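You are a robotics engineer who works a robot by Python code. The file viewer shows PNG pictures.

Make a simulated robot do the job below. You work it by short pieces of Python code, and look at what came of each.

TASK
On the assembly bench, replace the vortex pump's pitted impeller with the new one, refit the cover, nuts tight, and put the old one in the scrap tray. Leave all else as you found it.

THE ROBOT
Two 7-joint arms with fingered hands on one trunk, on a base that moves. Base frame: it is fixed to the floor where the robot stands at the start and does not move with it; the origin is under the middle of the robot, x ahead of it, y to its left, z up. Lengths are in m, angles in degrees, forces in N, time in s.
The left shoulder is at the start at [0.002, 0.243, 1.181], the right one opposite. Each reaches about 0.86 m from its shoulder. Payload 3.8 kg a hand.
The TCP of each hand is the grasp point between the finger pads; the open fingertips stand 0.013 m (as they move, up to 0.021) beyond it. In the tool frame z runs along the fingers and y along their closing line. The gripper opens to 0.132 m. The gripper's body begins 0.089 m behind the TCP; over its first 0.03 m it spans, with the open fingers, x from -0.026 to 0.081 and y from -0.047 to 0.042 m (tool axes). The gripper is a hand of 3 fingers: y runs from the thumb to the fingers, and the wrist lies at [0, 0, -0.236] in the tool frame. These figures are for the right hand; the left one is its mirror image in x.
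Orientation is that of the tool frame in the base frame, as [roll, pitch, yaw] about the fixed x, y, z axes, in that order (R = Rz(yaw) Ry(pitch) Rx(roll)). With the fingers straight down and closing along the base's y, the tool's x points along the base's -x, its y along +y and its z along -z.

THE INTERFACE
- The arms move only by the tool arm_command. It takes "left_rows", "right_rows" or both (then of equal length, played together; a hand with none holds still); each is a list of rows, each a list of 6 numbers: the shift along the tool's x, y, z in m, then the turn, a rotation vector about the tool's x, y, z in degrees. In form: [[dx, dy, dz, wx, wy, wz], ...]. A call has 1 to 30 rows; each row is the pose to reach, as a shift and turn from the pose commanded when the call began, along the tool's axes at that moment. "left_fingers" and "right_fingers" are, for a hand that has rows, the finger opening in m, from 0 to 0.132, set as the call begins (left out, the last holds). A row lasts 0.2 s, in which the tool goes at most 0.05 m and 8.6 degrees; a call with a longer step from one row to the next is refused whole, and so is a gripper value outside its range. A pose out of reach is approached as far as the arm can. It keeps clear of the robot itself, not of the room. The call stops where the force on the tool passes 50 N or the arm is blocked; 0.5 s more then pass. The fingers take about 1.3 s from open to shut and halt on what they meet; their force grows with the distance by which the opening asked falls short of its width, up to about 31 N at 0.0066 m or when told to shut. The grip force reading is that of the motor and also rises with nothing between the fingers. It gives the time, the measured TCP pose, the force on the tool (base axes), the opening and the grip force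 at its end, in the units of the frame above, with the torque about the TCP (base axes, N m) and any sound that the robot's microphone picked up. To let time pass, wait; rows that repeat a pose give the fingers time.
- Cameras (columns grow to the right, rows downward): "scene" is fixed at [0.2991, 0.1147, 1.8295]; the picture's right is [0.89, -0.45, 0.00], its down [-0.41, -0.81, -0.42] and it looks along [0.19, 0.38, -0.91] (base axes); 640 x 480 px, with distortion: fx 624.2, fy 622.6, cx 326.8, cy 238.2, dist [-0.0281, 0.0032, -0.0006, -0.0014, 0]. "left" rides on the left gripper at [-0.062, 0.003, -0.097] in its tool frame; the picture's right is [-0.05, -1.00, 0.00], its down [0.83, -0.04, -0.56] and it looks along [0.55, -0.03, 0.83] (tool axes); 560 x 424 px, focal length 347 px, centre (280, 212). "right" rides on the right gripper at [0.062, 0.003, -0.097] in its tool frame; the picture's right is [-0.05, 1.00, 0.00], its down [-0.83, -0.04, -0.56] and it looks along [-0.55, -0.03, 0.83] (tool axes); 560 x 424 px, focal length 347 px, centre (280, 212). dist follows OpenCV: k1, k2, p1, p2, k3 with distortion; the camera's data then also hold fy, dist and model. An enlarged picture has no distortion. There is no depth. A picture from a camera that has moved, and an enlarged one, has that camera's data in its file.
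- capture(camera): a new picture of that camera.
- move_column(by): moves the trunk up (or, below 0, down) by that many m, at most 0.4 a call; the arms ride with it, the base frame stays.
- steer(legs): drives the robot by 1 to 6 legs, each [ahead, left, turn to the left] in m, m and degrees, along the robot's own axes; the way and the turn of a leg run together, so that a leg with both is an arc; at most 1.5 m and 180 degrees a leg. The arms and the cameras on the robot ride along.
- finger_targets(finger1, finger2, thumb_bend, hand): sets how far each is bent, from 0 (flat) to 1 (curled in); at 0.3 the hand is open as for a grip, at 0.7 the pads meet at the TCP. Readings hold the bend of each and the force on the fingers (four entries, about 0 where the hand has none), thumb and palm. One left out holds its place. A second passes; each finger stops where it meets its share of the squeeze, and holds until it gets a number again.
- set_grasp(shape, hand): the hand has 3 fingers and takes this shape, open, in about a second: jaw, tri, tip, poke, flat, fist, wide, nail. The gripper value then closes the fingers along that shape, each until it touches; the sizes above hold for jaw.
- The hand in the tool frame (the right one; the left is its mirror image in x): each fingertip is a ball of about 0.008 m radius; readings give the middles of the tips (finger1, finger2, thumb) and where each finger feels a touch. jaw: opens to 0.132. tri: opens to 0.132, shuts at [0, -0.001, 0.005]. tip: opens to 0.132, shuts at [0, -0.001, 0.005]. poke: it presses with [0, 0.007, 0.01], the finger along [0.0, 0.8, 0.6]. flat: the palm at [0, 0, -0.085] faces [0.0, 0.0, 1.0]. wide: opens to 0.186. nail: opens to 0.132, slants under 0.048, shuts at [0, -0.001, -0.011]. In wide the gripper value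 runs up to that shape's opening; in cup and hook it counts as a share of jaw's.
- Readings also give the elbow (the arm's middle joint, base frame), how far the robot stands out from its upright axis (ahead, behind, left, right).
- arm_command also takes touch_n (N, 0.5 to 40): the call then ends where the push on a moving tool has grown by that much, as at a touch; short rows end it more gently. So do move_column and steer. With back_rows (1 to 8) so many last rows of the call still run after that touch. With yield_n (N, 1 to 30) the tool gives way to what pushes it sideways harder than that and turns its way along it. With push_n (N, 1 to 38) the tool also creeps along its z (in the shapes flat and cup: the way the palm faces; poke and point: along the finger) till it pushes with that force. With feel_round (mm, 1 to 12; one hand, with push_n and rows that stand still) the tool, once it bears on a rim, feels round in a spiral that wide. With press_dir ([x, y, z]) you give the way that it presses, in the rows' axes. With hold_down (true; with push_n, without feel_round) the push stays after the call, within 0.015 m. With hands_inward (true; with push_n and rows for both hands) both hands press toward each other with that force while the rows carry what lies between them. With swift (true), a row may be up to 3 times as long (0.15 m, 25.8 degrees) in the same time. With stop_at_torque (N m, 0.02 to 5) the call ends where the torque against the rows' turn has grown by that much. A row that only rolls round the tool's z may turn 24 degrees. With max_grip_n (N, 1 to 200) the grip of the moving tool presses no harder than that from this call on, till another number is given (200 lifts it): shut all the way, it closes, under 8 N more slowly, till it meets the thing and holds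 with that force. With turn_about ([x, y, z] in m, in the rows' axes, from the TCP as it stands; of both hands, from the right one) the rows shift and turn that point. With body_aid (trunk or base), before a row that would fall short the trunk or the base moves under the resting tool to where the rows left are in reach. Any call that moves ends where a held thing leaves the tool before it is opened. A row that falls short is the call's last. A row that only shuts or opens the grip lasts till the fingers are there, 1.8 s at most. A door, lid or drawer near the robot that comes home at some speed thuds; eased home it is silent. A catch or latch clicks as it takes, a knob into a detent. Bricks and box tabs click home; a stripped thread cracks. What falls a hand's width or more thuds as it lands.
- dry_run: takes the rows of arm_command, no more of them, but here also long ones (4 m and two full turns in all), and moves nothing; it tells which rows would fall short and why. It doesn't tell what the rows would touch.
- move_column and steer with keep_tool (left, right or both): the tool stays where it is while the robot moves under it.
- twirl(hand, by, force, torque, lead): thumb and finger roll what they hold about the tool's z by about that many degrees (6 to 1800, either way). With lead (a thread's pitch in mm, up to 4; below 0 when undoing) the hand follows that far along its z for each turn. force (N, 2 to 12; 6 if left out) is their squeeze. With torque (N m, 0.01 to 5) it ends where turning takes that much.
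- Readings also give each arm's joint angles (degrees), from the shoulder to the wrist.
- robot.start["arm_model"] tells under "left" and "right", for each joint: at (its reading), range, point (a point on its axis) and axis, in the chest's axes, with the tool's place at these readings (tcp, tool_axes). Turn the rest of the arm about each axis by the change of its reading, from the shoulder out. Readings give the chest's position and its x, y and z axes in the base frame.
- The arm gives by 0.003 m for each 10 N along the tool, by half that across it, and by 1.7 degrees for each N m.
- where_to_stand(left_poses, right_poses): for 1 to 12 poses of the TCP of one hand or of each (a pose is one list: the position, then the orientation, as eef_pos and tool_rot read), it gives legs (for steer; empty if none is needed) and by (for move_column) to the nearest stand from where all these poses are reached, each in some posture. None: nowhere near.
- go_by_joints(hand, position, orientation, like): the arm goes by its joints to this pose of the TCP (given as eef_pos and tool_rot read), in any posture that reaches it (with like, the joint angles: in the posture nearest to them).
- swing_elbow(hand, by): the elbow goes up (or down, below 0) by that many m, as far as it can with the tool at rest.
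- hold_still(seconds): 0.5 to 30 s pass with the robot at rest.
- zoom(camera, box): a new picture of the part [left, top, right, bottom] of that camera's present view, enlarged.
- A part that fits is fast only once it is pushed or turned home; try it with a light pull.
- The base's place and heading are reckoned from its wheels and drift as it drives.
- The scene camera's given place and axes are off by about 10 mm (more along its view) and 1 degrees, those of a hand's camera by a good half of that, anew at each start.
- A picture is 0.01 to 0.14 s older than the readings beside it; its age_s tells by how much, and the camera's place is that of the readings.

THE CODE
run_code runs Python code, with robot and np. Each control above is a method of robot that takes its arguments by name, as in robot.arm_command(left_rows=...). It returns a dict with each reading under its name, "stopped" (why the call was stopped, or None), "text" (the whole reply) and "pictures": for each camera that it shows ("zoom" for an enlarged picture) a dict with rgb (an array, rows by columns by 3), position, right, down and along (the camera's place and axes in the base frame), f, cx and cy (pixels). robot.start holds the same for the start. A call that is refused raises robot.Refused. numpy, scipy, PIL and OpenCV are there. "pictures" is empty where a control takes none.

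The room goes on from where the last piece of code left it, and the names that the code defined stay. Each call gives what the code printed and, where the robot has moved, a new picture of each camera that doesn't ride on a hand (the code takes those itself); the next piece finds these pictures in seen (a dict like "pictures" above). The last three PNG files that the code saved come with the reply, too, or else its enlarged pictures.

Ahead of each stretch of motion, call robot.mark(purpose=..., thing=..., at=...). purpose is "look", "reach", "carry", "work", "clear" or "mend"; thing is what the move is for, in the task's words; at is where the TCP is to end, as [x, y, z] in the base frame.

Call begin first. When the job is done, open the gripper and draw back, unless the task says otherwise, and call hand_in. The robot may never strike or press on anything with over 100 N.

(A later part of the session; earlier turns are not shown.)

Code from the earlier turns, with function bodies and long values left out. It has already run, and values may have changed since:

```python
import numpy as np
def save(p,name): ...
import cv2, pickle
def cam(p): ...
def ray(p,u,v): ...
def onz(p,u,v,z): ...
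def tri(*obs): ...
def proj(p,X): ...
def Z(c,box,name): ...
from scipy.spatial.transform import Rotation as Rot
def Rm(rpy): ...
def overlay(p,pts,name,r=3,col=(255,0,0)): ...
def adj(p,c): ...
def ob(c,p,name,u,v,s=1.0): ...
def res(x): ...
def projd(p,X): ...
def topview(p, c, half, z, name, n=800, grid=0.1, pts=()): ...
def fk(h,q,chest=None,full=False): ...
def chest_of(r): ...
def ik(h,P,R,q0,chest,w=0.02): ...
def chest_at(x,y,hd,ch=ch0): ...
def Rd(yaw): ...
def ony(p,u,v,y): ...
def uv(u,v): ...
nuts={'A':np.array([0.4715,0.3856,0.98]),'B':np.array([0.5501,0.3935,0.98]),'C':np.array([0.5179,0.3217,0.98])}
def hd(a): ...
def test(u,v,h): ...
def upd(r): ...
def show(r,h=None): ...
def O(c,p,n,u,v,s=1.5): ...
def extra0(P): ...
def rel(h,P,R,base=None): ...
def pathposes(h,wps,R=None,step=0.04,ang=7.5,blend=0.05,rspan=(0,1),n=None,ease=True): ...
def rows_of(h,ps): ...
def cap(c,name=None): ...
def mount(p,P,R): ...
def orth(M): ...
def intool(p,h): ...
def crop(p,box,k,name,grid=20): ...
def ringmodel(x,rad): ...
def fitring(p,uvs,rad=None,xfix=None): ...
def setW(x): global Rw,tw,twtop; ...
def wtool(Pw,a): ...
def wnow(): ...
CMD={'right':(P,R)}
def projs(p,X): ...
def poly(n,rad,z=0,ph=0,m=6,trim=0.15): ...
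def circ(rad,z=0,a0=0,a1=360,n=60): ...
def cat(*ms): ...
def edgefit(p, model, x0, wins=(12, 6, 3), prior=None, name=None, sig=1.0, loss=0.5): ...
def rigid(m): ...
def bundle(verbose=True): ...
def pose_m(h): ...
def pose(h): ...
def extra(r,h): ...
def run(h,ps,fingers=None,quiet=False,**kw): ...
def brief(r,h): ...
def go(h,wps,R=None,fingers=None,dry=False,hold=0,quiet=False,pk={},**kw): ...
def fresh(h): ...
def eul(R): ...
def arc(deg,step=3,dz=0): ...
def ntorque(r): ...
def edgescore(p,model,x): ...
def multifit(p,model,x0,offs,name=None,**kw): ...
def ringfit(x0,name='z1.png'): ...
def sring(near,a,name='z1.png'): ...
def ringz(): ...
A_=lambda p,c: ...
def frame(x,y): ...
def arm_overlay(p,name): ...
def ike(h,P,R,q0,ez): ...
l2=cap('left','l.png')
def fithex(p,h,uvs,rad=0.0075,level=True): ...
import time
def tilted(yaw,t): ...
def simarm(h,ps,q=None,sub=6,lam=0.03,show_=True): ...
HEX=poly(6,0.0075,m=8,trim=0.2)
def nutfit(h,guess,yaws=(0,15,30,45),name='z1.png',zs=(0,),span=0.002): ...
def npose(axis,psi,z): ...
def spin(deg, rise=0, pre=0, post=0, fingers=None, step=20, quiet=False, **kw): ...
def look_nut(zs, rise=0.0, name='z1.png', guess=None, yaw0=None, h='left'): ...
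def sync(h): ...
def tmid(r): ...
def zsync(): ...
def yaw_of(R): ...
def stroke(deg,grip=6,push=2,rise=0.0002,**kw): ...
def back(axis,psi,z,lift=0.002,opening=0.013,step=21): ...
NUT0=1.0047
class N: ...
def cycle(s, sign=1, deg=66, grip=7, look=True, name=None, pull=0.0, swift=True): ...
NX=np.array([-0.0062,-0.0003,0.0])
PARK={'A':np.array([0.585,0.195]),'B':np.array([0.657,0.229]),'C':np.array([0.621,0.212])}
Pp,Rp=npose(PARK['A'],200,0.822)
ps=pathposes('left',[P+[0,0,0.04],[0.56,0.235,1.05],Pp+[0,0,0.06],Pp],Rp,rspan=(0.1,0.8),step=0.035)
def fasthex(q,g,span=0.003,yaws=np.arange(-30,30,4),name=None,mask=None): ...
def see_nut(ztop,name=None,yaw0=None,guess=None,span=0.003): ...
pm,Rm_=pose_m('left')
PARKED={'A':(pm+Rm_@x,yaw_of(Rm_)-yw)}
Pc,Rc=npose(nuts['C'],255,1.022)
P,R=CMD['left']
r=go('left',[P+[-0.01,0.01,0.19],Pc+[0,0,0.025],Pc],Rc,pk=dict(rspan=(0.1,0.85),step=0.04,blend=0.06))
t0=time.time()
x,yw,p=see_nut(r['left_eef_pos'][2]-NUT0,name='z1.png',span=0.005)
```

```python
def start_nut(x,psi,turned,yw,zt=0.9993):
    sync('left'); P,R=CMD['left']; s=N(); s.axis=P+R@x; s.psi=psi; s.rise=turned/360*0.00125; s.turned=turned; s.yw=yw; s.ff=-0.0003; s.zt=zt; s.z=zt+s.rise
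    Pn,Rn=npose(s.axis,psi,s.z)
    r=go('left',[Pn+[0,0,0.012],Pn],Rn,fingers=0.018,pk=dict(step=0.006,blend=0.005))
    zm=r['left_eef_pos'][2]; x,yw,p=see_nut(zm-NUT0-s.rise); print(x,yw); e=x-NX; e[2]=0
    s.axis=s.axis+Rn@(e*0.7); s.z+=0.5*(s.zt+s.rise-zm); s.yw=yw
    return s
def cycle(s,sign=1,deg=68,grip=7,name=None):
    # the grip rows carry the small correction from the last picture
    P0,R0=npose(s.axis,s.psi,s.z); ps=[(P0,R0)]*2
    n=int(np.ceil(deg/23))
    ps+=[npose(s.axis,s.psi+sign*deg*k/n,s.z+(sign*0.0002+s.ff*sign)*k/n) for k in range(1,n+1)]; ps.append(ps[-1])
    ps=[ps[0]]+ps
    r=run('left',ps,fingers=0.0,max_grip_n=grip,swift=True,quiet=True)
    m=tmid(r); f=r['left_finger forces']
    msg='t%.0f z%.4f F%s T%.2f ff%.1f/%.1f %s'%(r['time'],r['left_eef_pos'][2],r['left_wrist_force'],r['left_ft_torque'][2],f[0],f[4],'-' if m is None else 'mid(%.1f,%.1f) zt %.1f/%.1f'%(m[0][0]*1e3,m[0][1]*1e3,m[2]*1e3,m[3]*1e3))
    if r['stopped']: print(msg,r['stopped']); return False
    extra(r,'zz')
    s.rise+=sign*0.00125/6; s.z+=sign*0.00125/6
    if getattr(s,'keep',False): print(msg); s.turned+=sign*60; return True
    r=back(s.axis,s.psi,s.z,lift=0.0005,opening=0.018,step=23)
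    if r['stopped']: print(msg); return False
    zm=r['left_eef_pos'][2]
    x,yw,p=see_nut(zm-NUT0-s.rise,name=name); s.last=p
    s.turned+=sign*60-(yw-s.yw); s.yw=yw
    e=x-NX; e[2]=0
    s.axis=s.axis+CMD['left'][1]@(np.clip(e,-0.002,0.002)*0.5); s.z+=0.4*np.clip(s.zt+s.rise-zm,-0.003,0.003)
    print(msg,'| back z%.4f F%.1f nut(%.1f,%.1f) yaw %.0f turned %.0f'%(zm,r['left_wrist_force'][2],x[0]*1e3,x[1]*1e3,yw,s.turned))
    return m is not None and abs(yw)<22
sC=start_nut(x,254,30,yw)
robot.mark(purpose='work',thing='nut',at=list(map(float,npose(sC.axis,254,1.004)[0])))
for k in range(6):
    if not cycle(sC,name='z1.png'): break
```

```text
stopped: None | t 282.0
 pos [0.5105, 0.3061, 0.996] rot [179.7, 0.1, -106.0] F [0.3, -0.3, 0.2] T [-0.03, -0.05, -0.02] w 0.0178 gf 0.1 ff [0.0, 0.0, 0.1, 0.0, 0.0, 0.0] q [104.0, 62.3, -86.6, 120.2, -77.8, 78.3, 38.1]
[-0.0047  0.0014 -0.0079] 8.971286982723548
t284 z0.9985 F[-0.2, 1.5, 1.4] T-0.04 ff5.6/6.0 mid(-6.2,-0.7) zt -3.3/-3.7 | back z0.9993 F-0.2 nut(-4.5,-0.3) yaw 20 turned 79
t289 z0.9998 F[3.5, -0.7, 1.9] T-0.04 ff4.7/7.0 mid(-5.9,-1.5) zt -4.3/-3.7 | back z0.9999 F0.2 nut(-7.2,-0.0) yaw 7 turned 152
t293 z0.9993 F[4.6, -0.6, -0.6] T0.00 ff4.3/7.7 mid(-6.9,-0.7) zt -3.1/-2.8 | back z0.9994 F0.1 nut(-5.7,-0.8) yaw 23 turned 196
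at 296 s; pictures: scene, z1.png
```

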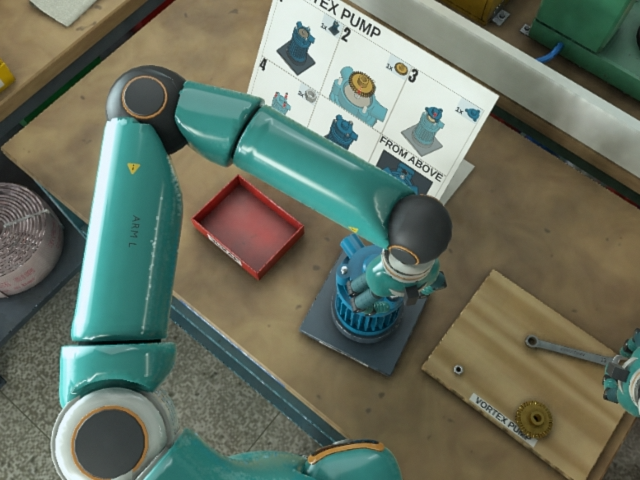

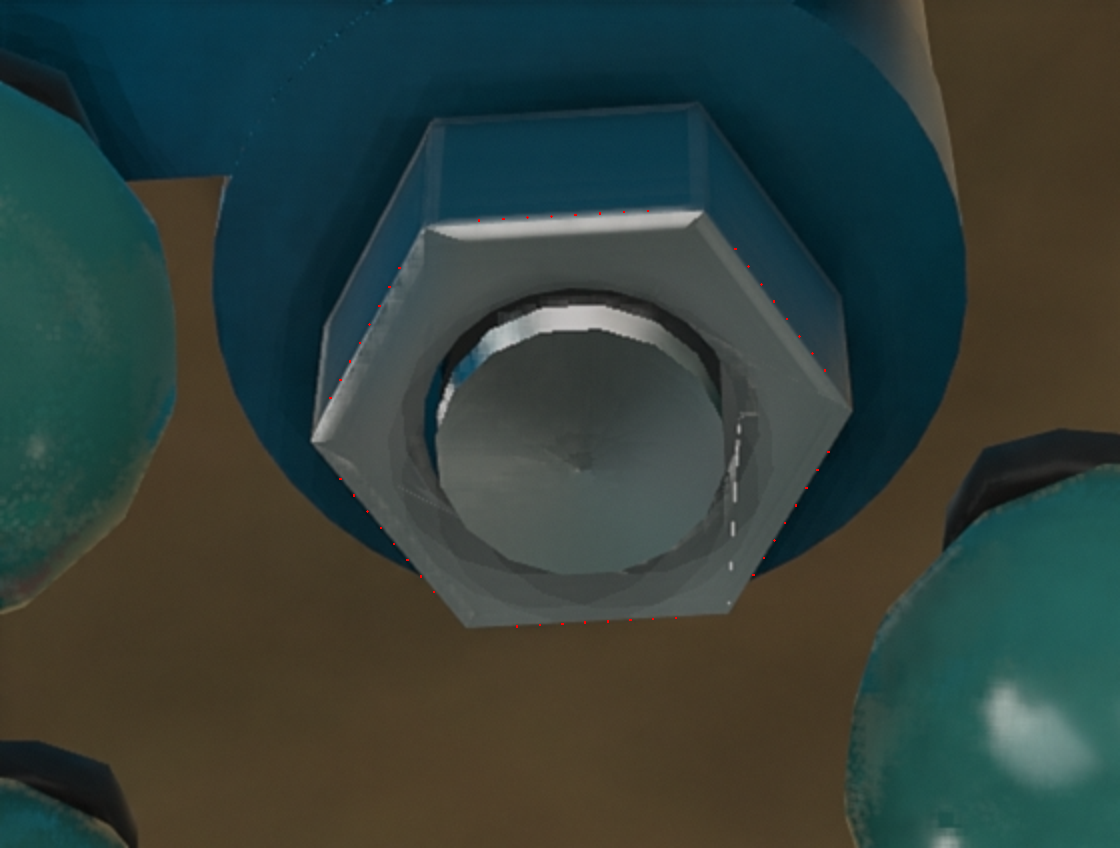

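```python
def cycle(s,sign=1,deg=68,grip=7,name=None,keep=False,psi_next=None):
    P,R=CMD['left']; d=s.psi+sign*deg-yaw_of(R); d=(d+180)%360-180
    r=spin(d,rise=sign*0.0002+s.ff*sign,pre=3,fingers=0.0,max_grip_n=grip,quiet=True,swift=True,step=23,post=1)
    m=tmid(r); f=r['left_finger forces']
    msg='t%.0f z%.4f F%s T%.2f ff%.1f/%.1f %s'%(r['time'],r['left_eef_pos'][2],r['left_wrist_force'],r['left_ft_torque'][2],f[0],f[4],'-' if m is None else 'mid(%.1f,%.1f) zt %.1f/%.1f'%(m[0][0]*1e3,m[0][1]*1e3,m[2]*1e3,m[3]*1e3))
    if r['stopped']: print(msg,r['stopped']); return False
    extra(r,'zz')
    s.rise+=sign*0.00125/6; s.z+=sign*0.00125/6
    if keep: print(msg); s.turned+=sign*60; return True
    r=back(s.axis,s.psi,s.z,lift=0.0005,opening=0.018,step=23)
    if r['stopped']: print(msg); return False
    zm=r['left_eef_pos'][2]
    x,yw,p=see_nut(zm-NUT0-s.rise,name=name); s.last=p
    s.turned+=sign*60-(yw-s.yw); s.yw=yw
    e=x-NX; e[2]=0
    s.axis=s.axis+CMD['left'][1]@(np.clip(e,-0.002,0.002)*0.5); s.z+=0.4*np.clip(s.zt+s.rise-zm,-0.003,0.003)
    print(msg,'| back z%.4f F%.1f nut(%.1f,%.1f) yaw %.0f turned %.0f'%(zm,r['left_wrist_force'][2],x[0]*1e3,x[1]*1e3,yw,s.turned))
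    return m is not None and abs(yw)<26
r=run('left',[npose(sC.axis,248,sC.z)],quiet=True)
for k in range(8):
    if not cycle(sC,name='z1.png'): break
```

```text
t299 z1.0003 F[2.4, -0.4, 1.6] T-0.02 ff4.4/6.7 mid(-5.8,-0.7) zt -3.0/-2.7 | back z1.0013 F0.3 nut(-5.6,-0.5) yaw 12 turned 267
t303 z1.0006 F[4.6, -0.3, 1.8] T-0.07 ff4.1/7.1 mid(-5.8,-1.7) zt -4.5/-4.1 | back z1.0005 F-0.4 nut(-5.5,0.3) yaw 5 turned 334
t308 z0.9985 F[2.5, 0.2, 3.6] T-0.03 ff5.1/7.8 mid(-6.4,-1.0) zt -3.8/-4.1 | back z0.9987 F-0.8 nut(-7.0,0.1) yaw 5 turned 394
t313 z1.0015 F[7.6, -3.3, 0.8] T-0.05 ff3.3/10.0 mid(-8.7,-1.1) zt -4.8/-2.8 | back z1.0006 F0.0 nut(-6.3,-0.8) yaw -10 turned 469
t318 z1.0013 F[4.1, -1.5, 0.5] T-0.04 ff4.0/6.0 mid(-6.0,-1.8) zt -2.9/-2.3 | back z1.0015 F-0.2 nut(-7.1,0.1) yaw 6 turned 513
t323 z1.0021 F[3.7, 0.8, -0.1] T-0.03 ff3.6/7.6 mid(-5.6,-0.3) zt -3.9/-2.6 | back z0.9998 F0.7 nut(-6.5,-1.0) yaw 2 turned 577
t328 z1.0020 F[3.5, 0.4, 0.7] T-0.04 ff5.0/7.3 mid(-5.9,-1.8) zt -5.0/-3.2 | back z1.0024 F0.2 nut(-5.9,-0.4) yaw 1 turned 638
t332 z1.0026 F[3.1, 1.8, 0.3] T-0.04 ff4.9/7.1 mid(-6.1,-0.4) zt -2.6/-2.9 | back z1.0025 F0.1 nut(-6.7,0.1) yaw 2 turned 697
at 334 s; pictures: scene, z1.png
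```

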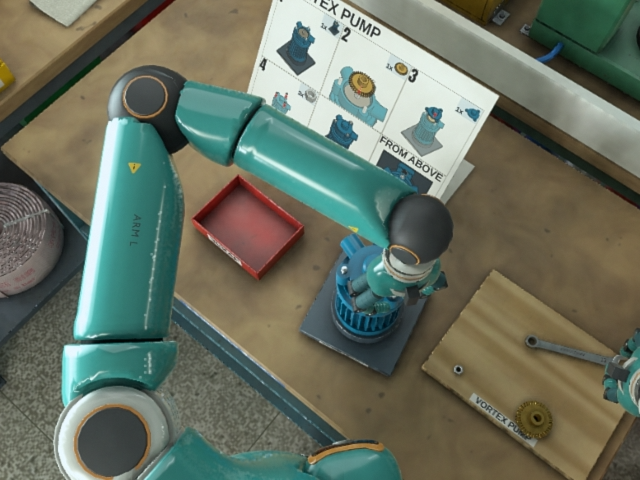

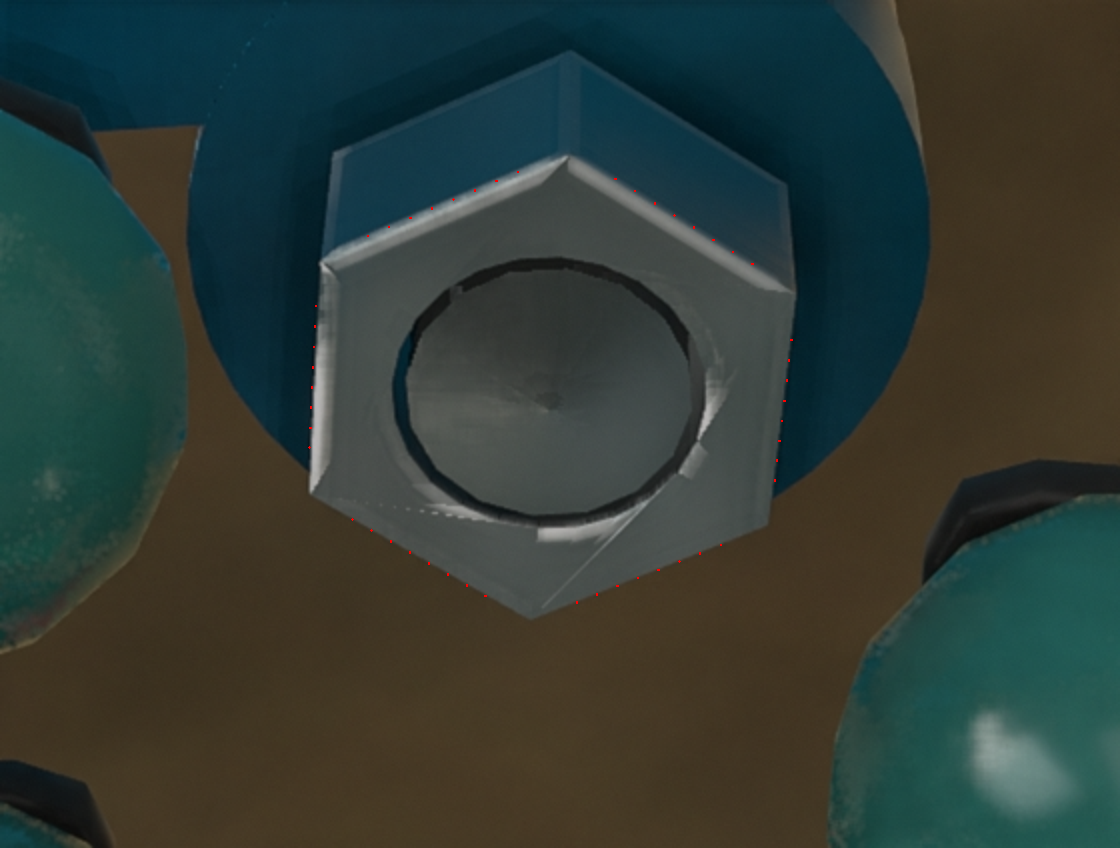

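```python
ok=True
for k in range(11):
    ok=cycle(sC,name='z1.png')
    if not ok: break
```

```text
t337 z1.0031 F[5.2, 0.7, 2.2] T-0.05 ff4.2/7.7 mid(-6.2,-0.4) zt -3.2/-3.1 | back z1.0022 F-0.7 nut(-6.3,-0.9) yaw 1 turned 758
t342 z1.0039 F[1.4, -0.7, 2.9] T-0.02 ff4.9/6.0 mid(-5.8,-1.1) zt -3.3/-4.1 | back z1.0022 F-0.2 nut(-6.3,-0.9) yaw 3 turned 816
t346 z1.0022 F[2.9, -0.7, 3.0] T0.00 ff6.6/6.9 mid(-6.7,-1.4) zt -4.1/-2.9 | back z1.0024 F0.2 nut(-6.3,-0.2) yaw 1 turned 878
t351 z1.0038 F[2.8, -0.1, 3.1] T-0.05 ff4.6/6.9 mid(-6.6,-0.5) zt -2.7/-2.6 | back z1.0029 F-0.4 nut(-5.1,-0.4) yaw 1 turned 938
t356 z1.0035 F[-0.8, 1.3, 2.2] T0.01 ff6.5/6.0 mid(-5.8,-0.9) zt -2.5/-3.3 | back z1.0027 F0.6 nut(-6.1,-0.5) yaw 5 turned 994
t361 z1.0030 F[2.7, -0.4, 2.5] T0.02 ff5.8/6.7 mid(-6.8,-0.8) zt -4.0/-2.9 | back z1.0036 F0.4 nut(-5.8,0.8) yaw 0 turned 1058
t366 z1.0029 F[3.1, 1.8, 3.1] T-0.04 ff4.9/7.5 mid(-6.7,-0.6) zt -3.7/-4.6 | back z1.0024 F0.6 nut(-7.3,0.1) yaw 2 turned 1117
t370 z1.0037 F[5.2, -0.3, 1.2] T-0.06 ff4.8/8.3 mid(-5.8,-1.3) zt -2.7/-3.5 | back z1.0028 F-0.8 nut(-6.7,0.6) yaw 4 turned 1175
t375 z1.0046 F[4.3, 0.0, 1.0] T-0.04 ff3.3/6.8 mid(-6.5,-0.3) zt -3.1/-3.2 | back z1.0036 F-1.4 nut(-5.5,-1.3) yaw 8 turned 1231
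t381 z1.0045 F[2.3, -0.9, 3.9] T-0.03 ff6.2/7.2 mid(-6.2,-1.6) zt -2.7/-3.6 | back z1.0033 F1.1 nut(-6.3,-0.2) yaw 1 turned 1298
t385 z1.0041 F[3.8, -1.1, 1.1] T-0.05 ff4.4/6.9 mid(-6.6,-0.9) zt -3.7/-3.3 | back z1.0047 F0.0 nut(-5.9,0.5) yaw 3 turned 1356
at 387 s; pictures: scene, z1.png
```

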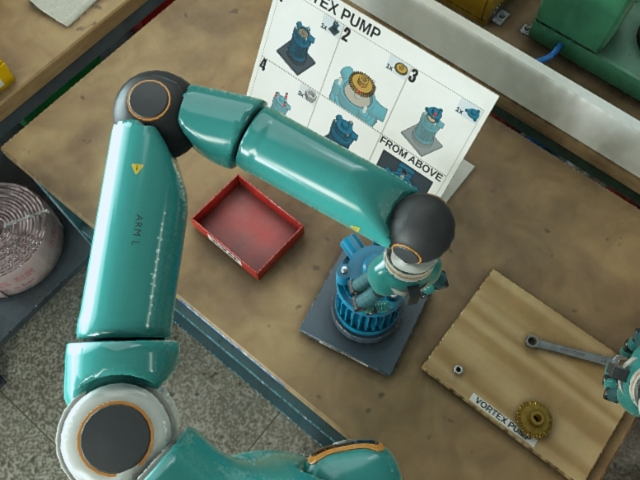

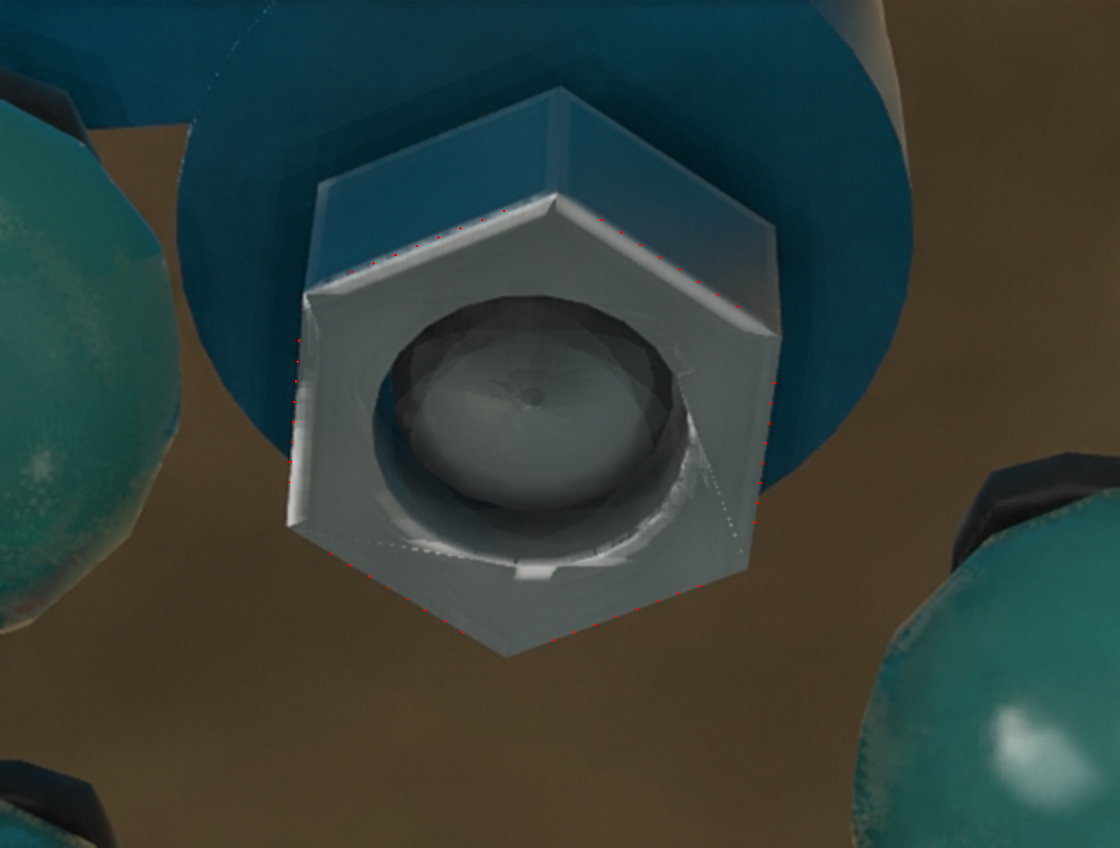

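```python
cycle(sC,keep=True,grip=6,deg=66)
l7=Z('left',[215,140,345,240],'z1.png')
P,R=CMD['left']
r=run('left',[(P+[0,0,d],R) for d in(0.0012,0.0024,0.0035,0.0035,0.0035)]); print(r.get('left_touch'))
l8=Z('left',[215,140,345,240],'z2.png')
```

```text
t389 z1.0045 F[3.1, -0.9, 2.4] T-0.02 ff4.5/6.6 mid(-6.5,-0.7) zt -2.5/-2.5
stopped: None | t 390.3
 pos [0.5154, 0.3073, 1.0058] rot [-179.9, 0.0, -39.7] F [3.1, 0.6, -2.7] T [-0.01, -0.02, -0.01] w 0.0036 gf 5.7 ff [2.8, 0.1, 0.1, 0.0, 5.3, 0.1] q [104.1, 62.4, -84.4, 119.4, -77.3, 80.0, 104.1]
  > left_mean force [2.41, 0.47, -2.58]
[[-0.0073, 0.0065, -0.0038], None, [-0.0052, -0.0066, -0.0027]]
at 390 s; pictures: scene, z1.png, z2.png
```

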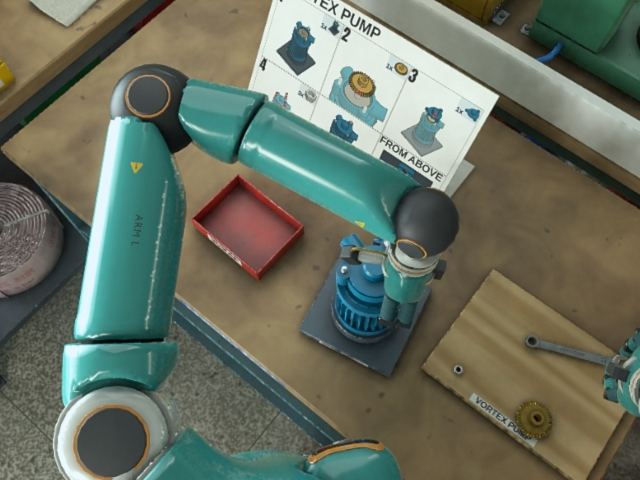

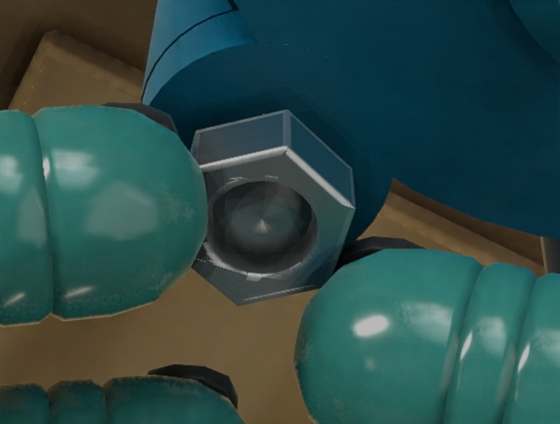

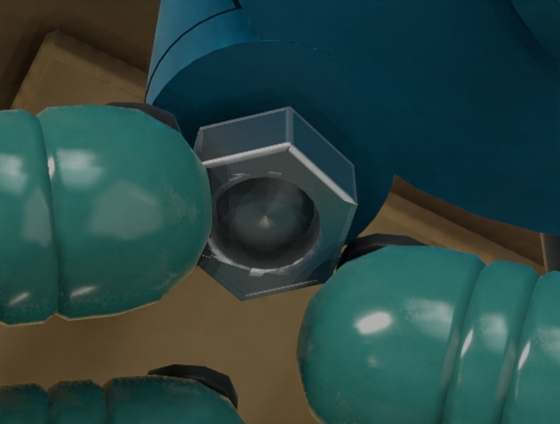

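```python
def lift_test(d=0.0035):
    P,R=CMD['left']
    r=run('left',[(P+[0,0,d*k],R) for k in(0.35,0.7,1,1,1)],quiet=True); print('pull: z',r['left_eef_pos'][2],'mean F',r.get('left_mean force'),r.get('left_touch'),r['stopped']); return r
P,R=CMD['left']; CMD['left']=(P,R)
ps=[(P+[0,0,-0.002],R)]; r=run('left',ps,fingers=0.018,quiet=True)
r=back(sC.axis,sC.psi,sC.z,lift=0.0005,opening=0.018,step=23)
x,yw,p=see_nut(r['left_eef_pos'][2]-NUT0-sC.rise); print(r['left_eef_pos'],x,yw)
cycle(sC,keep=True,grip=6,deg=64)
r=lift_test()
l8=Z('left',[215,140,345,240],'z2.png')
```

```text
[0.508, 0.3043, 1.0033] [-0.0064 -0.0004 -0.0055] 5.4962962360240155
t394 z1.0044 F[4.4, 1.4, 4.7] T-0.04 ff4.7/8.9 mid(-6.1,-1.6) zt -3.2/-2.2
pull: z 1.0066 mean F [3.31, -0.3, -2.45] [[-0.007, 0.0051, -0.0031], None, [-0.0055, -0.0078, -0.0018]] None
at 396 s; pictures: scene, z2.png
```

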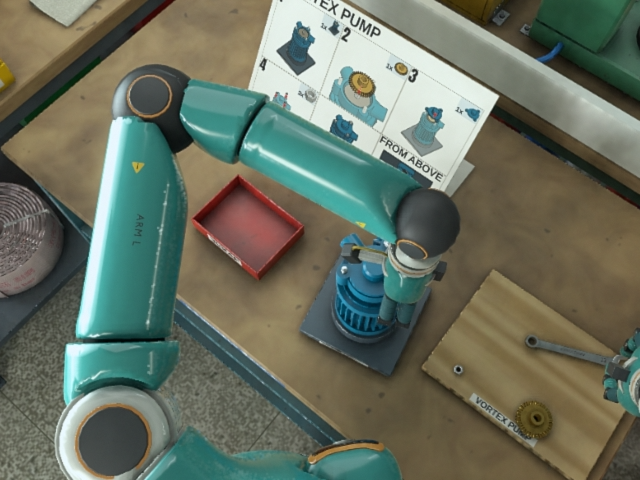

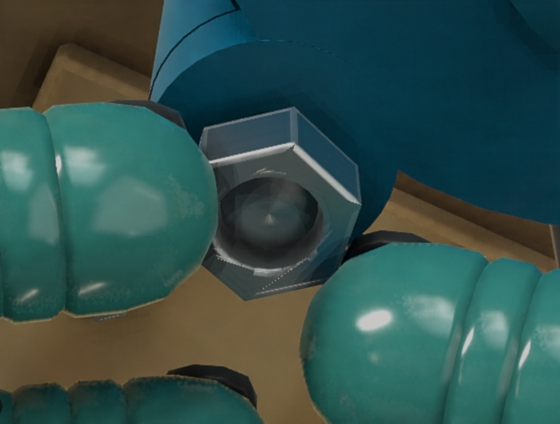

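```python
P,R=CMD['left']; c=P+R@NX+np.array([0.0012,0,0]); y0=yaw_of(R)
r=run('left',[npose(c,y0+2,P[2]),npose(c,y0+4,P[2]+0.0005),npose(c,y0+6,P[2]+0.001)]+[npose(c,y0+6,P[2]+0.001)]*2); print(r.get('left_touch'))
l8=Z('left',[215,140,345,240],'z2.png')
```

```text
stopped: None | t 396.6
 pos [0.5163, 0.3082, 1.0081] rot [-179.8, 0.4, -35.9] F [1.9, 1.1, -1.3] T [-0.01, 0.04, 0.0] w 0.0019 gf 5.9 ff [4.1, 0.1, 0.1, 0.0, 5.3, 0.1] q [105.3, 62.4, -85.0, 119.2, -76.5, 80.2, 107.7]
  > left_mean force [1.06, 0.83, -1.5]
[[-0.0077, 0.0057, -0.0022], None, [-0.0054, -0.0075, -0.0014]]
at 397 s; pictures: scene, z2.png
```

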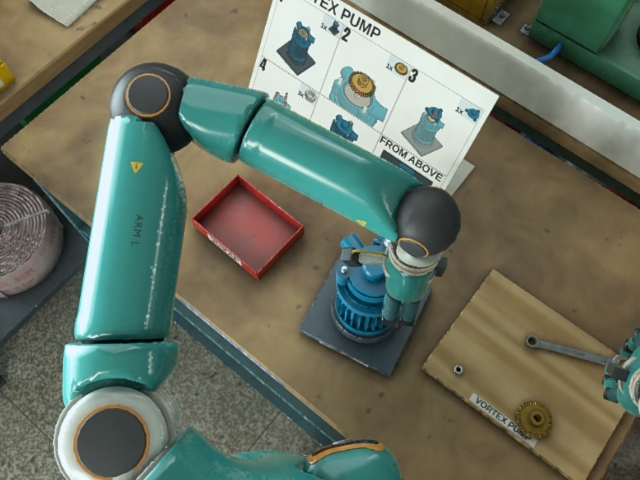

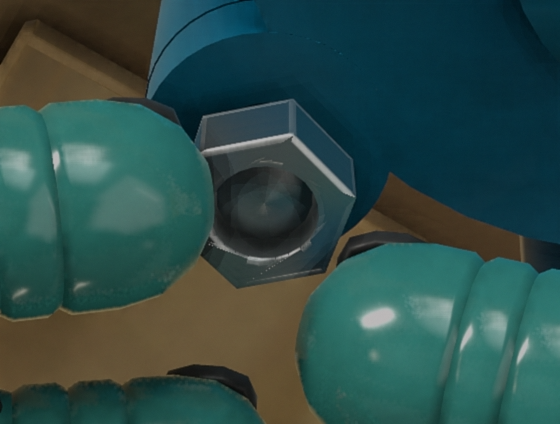

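```python
P,R=CMD['left']
r=run('left',[(P+[0,0,-0.002],R)],fingers=0.018,quiet=True)
r=back(sC.axis,sC.psi,sC.z,lift=0.0005,opening=0.018,step=23)
x,yw,p=see_nut(r['left_eef_pos'][2]-NUT0-sC.rise,name='z1.png'); print(r['left_eef_pos'],x,yw); sC.yw=yw
cycle(sC,name='z2.png')
```

```text
[0.5063, 0.3053, 1.0034] [-0.0067 -0.0009 -0.0057] 5.270483752565987
t402 z1.0043 F[3.3, 0.7, 3.1] T-0.04 ff5.0/7.6 mid(-5.8,-1.5) zt -4.2/-3.3 | back z1.0044 F-0.1 nut(-6.4,0.8) yaw 1 turned 1540
at 404 s; pictures: scene, z1.png, z2.png
```

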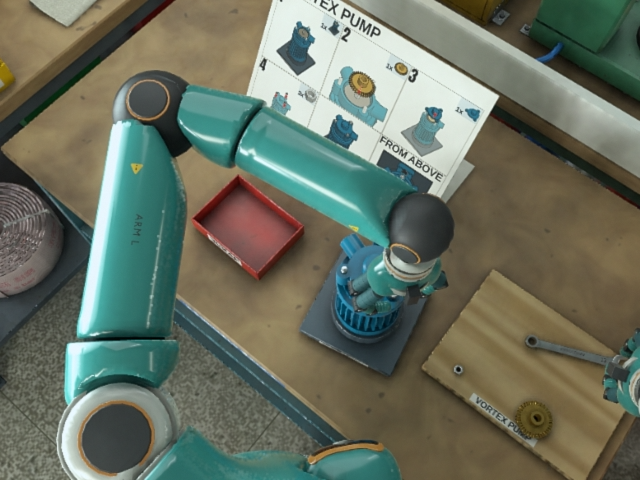

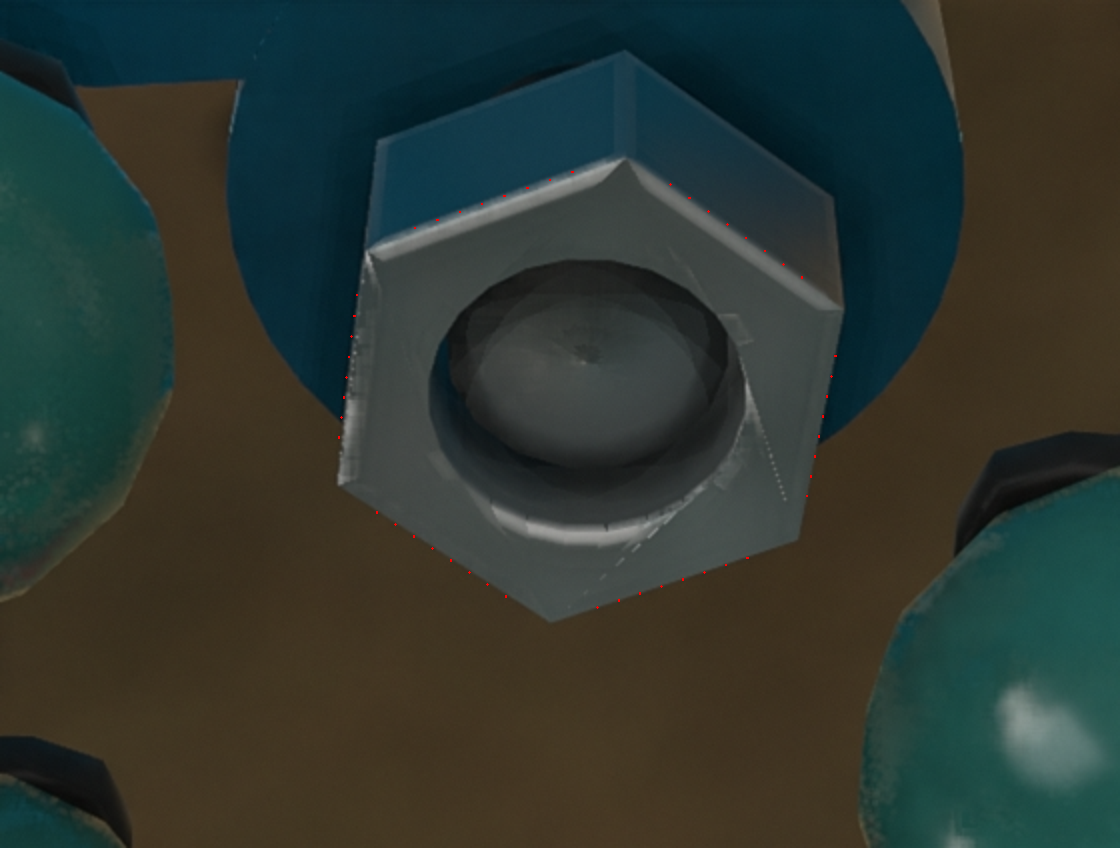

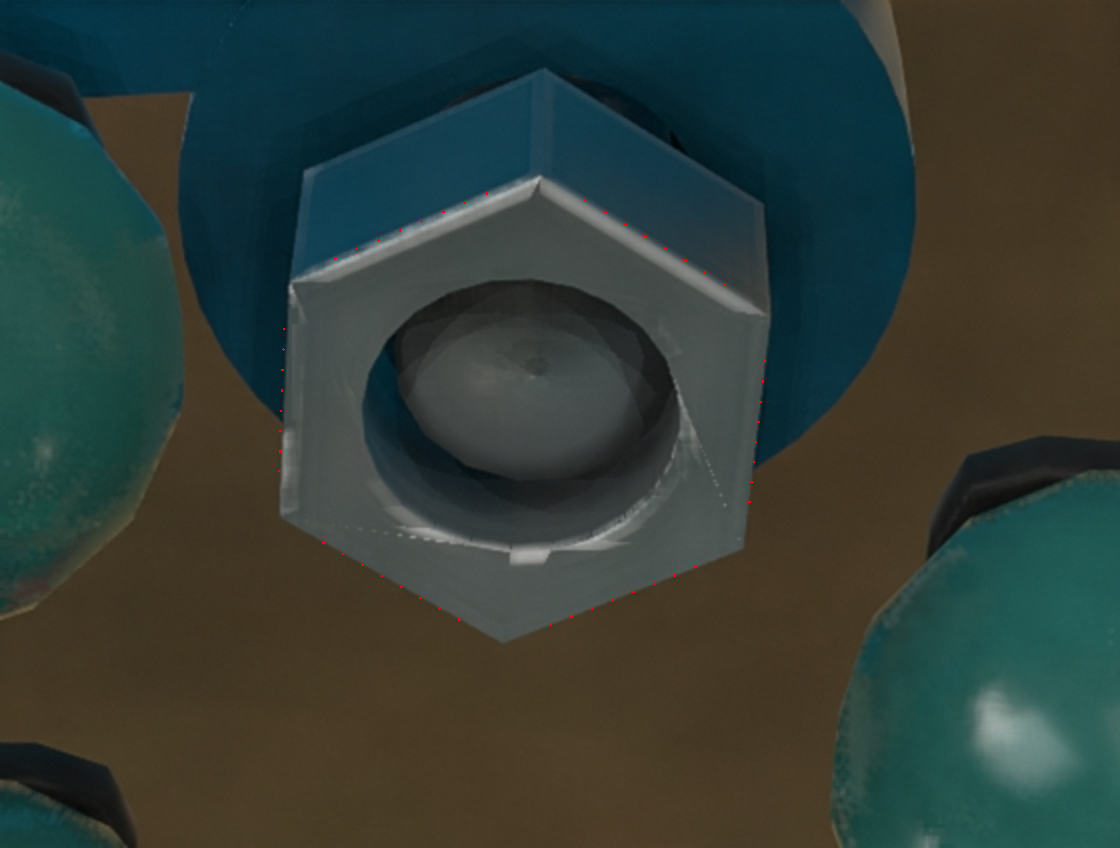

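```python
def take_off(s):
    r=run('left',[npose(s.axis,s.psi,s.z-0.001)]*4,fingers=0.0,max_grip_n=6,quiet=True); print(r['left_eef_pos'],r.get('left_touch'))
    r=spin(20,rise=0.0035,step=7,post=2); return r
r=take_off(sC)
l8=Z('left',[215,140,345,240],'z2.png')
```

```text
[0.5066, 0.3054, 1.002] [[-0.0086, 0.0039, -0.0056], None, [-0.0039, -0.0072, -0.0047]]
stopped: None | t 406.7
 pos [0.5079, 0.3055, 1.0066] rot [180.0, 0.0, -85.6] F [0.4, -0.7, 0.7] T [-0.01, 0.02, 0.01] w 0.0046 gf 5.6 ff [4.3, 0.0, 0.0, 0.1, 4.5, 0.0] q [101.6, 62.9, -80.0, 121.2, -78.0, 82.7, 59.8]
  > left_mean force [0.55, -0.24, 0.36]
[[-0.0118, 0.0115, -0.0097], [0.0123, 0.0057, -0.0115], [0.0006, -0.0129, -0.0118]] [[-0.0081, 0.0054, -0.0055], None, [-0.0059, -0.0071, -0.0055]]
at 407 s; pictures: scene, z2.png
```

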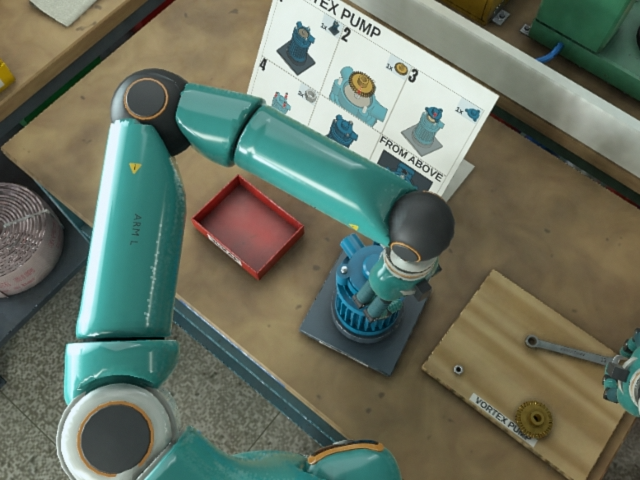

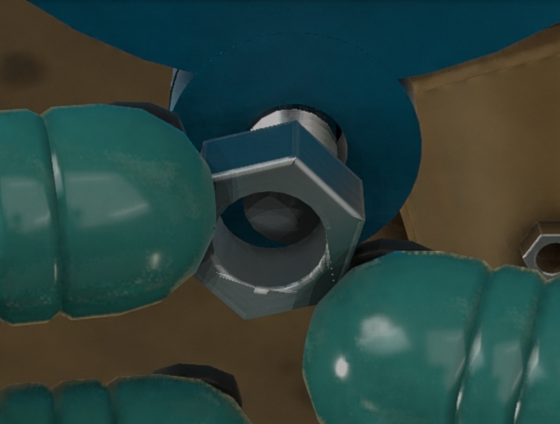

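```python
PARK={'C':np.array([0.629,0.213]),'B':np.array([0.670,0.231])}
def park(nm,via):
    sync('left'); P,R=CMD['left']; Pp,Rp=npose(PARK[nm],200,0.823)
    robot.mark(purpose='carry',thing='nut',at=[float(Pp[0]),float(Pp[1]),0.81])
    r=go('left',[P+[0,0,0.035],via,Pp+[0,0,0.06],Pp],Rp,pk=dict(rspan=(0.12,0.8),step=0.035)); print(r.get('left_touch'),r['left_elbow'])
    Z('left',[215,140,345,240],'z1.png')
    if r['stopped'] is None:
        P,R=CMD['left']; dz=r['left_eef_pos'][2]-0.802
        r=go('left',[P+[0,0,-dz]],R,touch_n=2.5,pk=dict(step=0.003,ease=False)); print(r.get('left_touch'))
    Z('left',[195,125,365,255],'z2.png'); return r
r=park('C',[0.60,0.23,1.03])
```

```text
stopped: None | t 410.5
 pos [0.6225, 0.2104, 0.8206] rot [179.8, -0.1, -160.4] F [-0.1, 0.5, 0.1] T [-0.02, 0.02, 0.01] w 0.0046 gf 6.2 ff [4.2, 0.1, 0.1, 0.0, 4.3, 0.0] q [88.3, 28.8, -88.0, 87.6, -95.9, 73.2, -16.1]
[[-0.0081, 0.0043, -0.005], None, [-0.0049, -0.008, -0.0041]] [0.4362, 0.4241, 1.1476]
stopped: stopped in row 7 (left hand): the force on the tool changed by as much as was asked; the commanded pose now lies on the row's line, as far along as the tool got | t 412.4
 pos [0.623, 0.2088, 0.8103] rot [179.8, -0.1, -160.4] F [-1.2, 0.4, -0.7] T [-0.03, 0.0, -0.01] w 0.0041 gf 6.5 ff [4.4, 0.1, 0.1, 0.0, 4.8, 0.0] q [87.4, 28.0, -88.5, 86.5, -96.8, 72.4, -16.4]
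[[-0.0073, 0.0054, -0.0053], None, [-0.0053, -0.0077, -0.0053]]
at 412 s; pictures: scene, z1.png, z2.png
```

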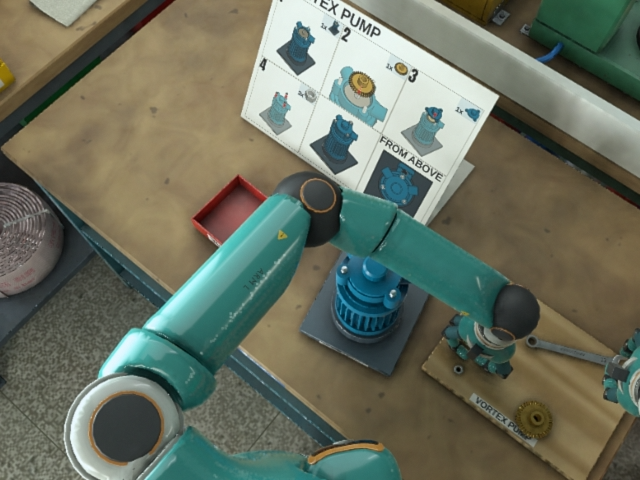

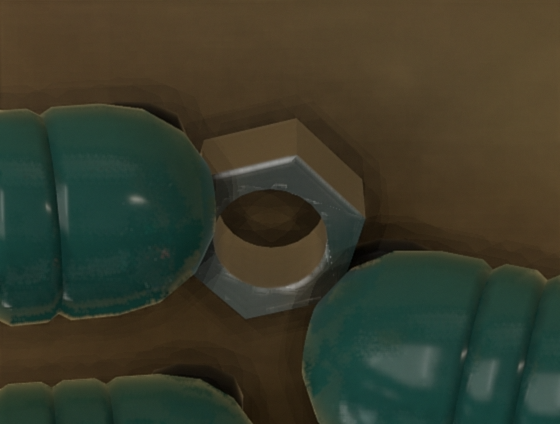

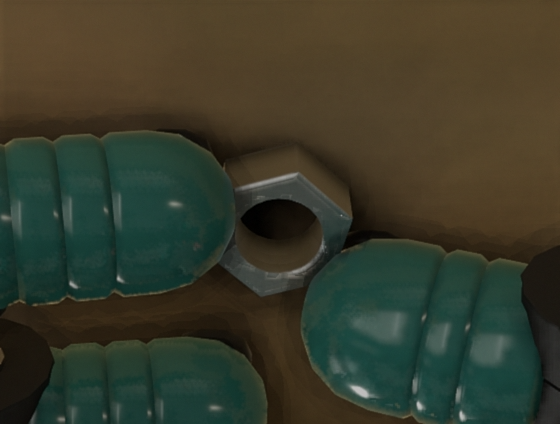

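```python
def release(nm):
    P,R=CMD['left']; robot.mark(purpose='clear',thing='nut',at=list(map(float,P+[0,0,0.03])))
    r=run('left',[(P,R)]*2+[(P+[0,0,0.004],R),(P+[0,0,0.015],R),(P+[0,0,0.03],R)],fingers=0.021,quiet=True)
    x,yw,p=see_nut(r['left_eef_pos'][2]-0.8145,name='z2.png',span=0.004); pm,Rm_=pose_m('left')
    PARKED[nm]=(pm+Rm_@x,yaw_of(Rm_)-yw); print(x,yw,PARKED[nm])
release('C')
sync('left'); Pc,Rc=npose(nuts['B'],219,1.022)
robot.mark(purpose='reach',thing='nut',at=list(map(float,npose(nuts['B'],219,0.999)[0])))
P,R=CMD['left']
r=go('left',[P+[-0.005,0.02,0.2],Pc+[0,0,0.025],Pc],Rc,pk=dict(rspan=(0.1,0.85),step=0.04,blend=0.07))
x,yw,p=see_nut(r['left_eef_pos'][2]-NUT0,name='z1.png',span=0.005); print(x,yw)
```

```text
[-0.0044 -0.0014  0.0275] 10.842977903568062 (array([0.63  , 0.2119, 0.8149]), np.float64(-171.24297790356806))
stopped: None | t 417.6
 pos [0.5354, 0.3773, 1.0188] rot [-179.8, -0.1, -141.0] F [-0.5, -0.2, -0.2] T [-0.01, 0.0, 0.05] w 0.0195 gf 0.0 ff [0.0, 0.0, 0.0, 0.0, 0.0, 0.1] q [95.9, 67.6, -74.6, 111.2, -78.6, 87.9, -10.3]
[-0.0071  0.0005  0.0143] 3.1510205379509415
at 418 s; pictures: scene, z2.png, z1.png
```

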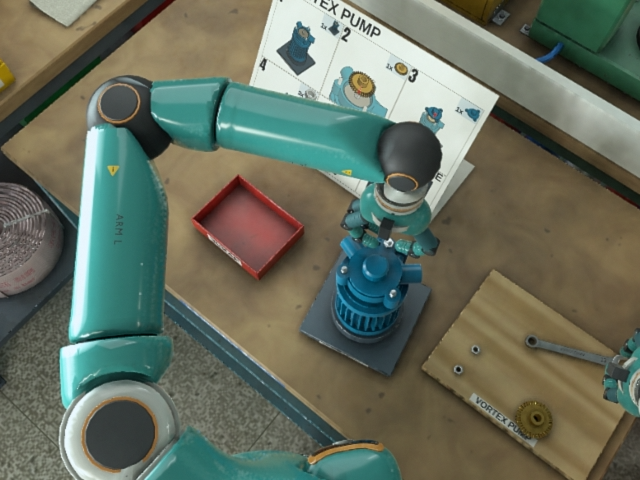

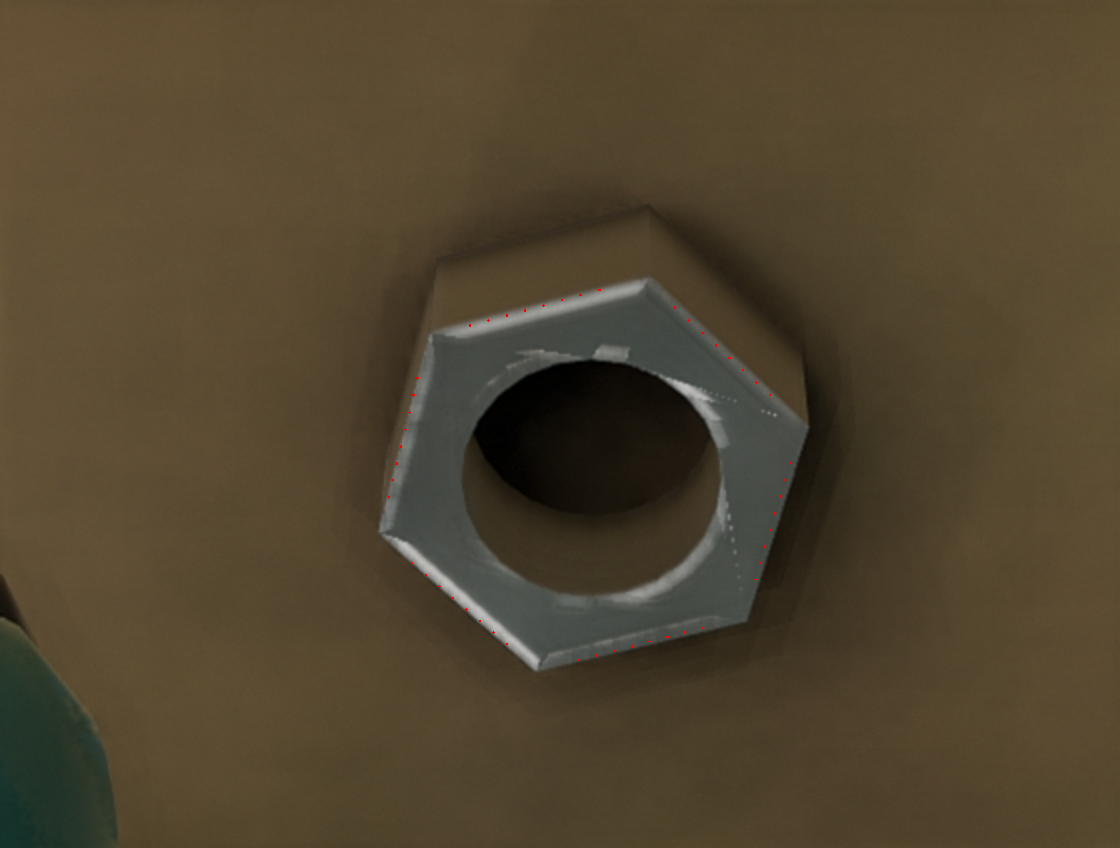

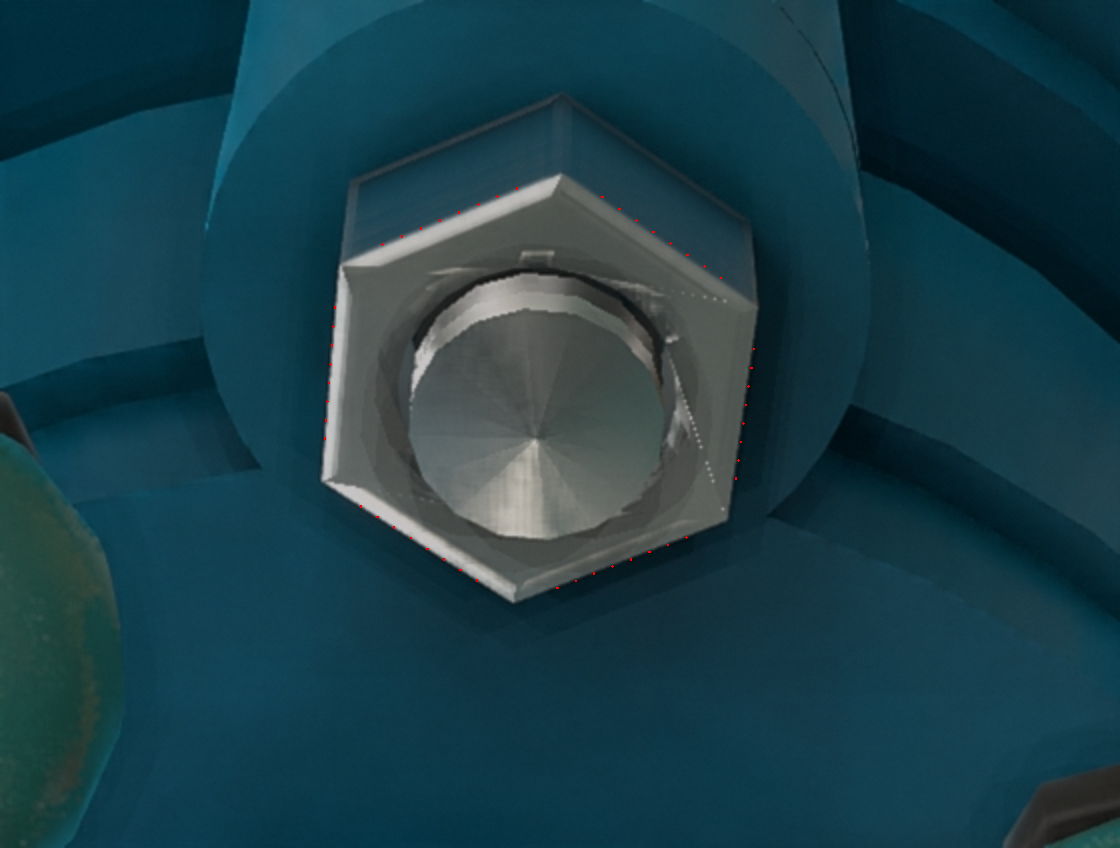

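```python
FI=1; NX=np.array([0.0062,-0.0003,0.0])
def tmid(r):
    t=r.get('left_touch')
    if not t or t[FI] is None or t[2] is None: return None
    return (np.array(t[FI])+np.array(t[2]))/2,np.linalg.norm((np.array(t[FI])-np.array(t[2]))[:2]),t[FI][2],t[2][2]
sB=start_nut(x,210,0,yw,zt=0.9998)
sB.psi=169
robot.mark(purpose='work',thing='nut',at=list(map(float,npose(sB.axis,169,1.004)[0])))
r=run('left',[CMD['left']]*3,fingers=0.0,max_grip_n=7); print(r.get('left_touch'))
l8=Z('left',[215,160,345,260],'z2.png')
r=spin(6,step=3,post=2); 
l8=Z('left',[215,160,345,260],'z3.png')
```

```text
stopped: None | t 419.5
 pos [0.5445, 0.3848, 0.999] rot [180.0, 0.2, -150.0] F [0.4, 0.2, 0.3] T [0.0, -0.01, 0.0] w 0.0185 gf 0.1 ff [0.0, 0.1, 0.1, 0.1, 0.0, 0.1] q [93.7, 66.5, -75.0, 109.0, -81.1, 86.9, -20.8]
[ 0.0039 -0.0018 -0.0056] -5.613483158172997
stopped: None | t 421.2
 pos [0.5458, 0.3846, 1.001] rot [180.0, 0.2, -149.9] F [-0.2, -0.5, 1.0] T [0.02, 0.03, 0.02] w 0.0038 gf 6.9 ff [0.1, 5.1, 0.0, 0.0, 5.8, 0.0] q [93.7, 66.4, -75.0, 108.9, -81.1, 87.0, -20.8]
  > left_mean force [0.24, -0.09, 0.55]
[None, [0.007, 0.0057, -0.0029], [0.005, -0.0085, -0.0032]]
stopped: None | t 422.1
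 pos [0.5455, 0.3849, 1.0009] rot [179.9, 0.1, -143.8] F [-1.4, -2.0, 2.1] T [0.01, 0.01, -0.04] w 0.0038 gf 6.6 ff [0.0, 6.1, 0.0, 0.0, 6.1, 0.1] q [93.8, 66.4, -75.1, 108.7, -81.0, 87.0, -15.0]
  > left_mean force [-1.56, -1.37, 2.41]
[[-0.012, 0.0043, -0.012], [0.0117, 0.0108, -0.0092], [0.0007, -0.0135, -0.0116]] [None, [0.0066, 0.0048, -0.0025], [0.0052, -0.0082, -0.0031]]
at 422 s; pictures: scene, z2.png, z3.png
```

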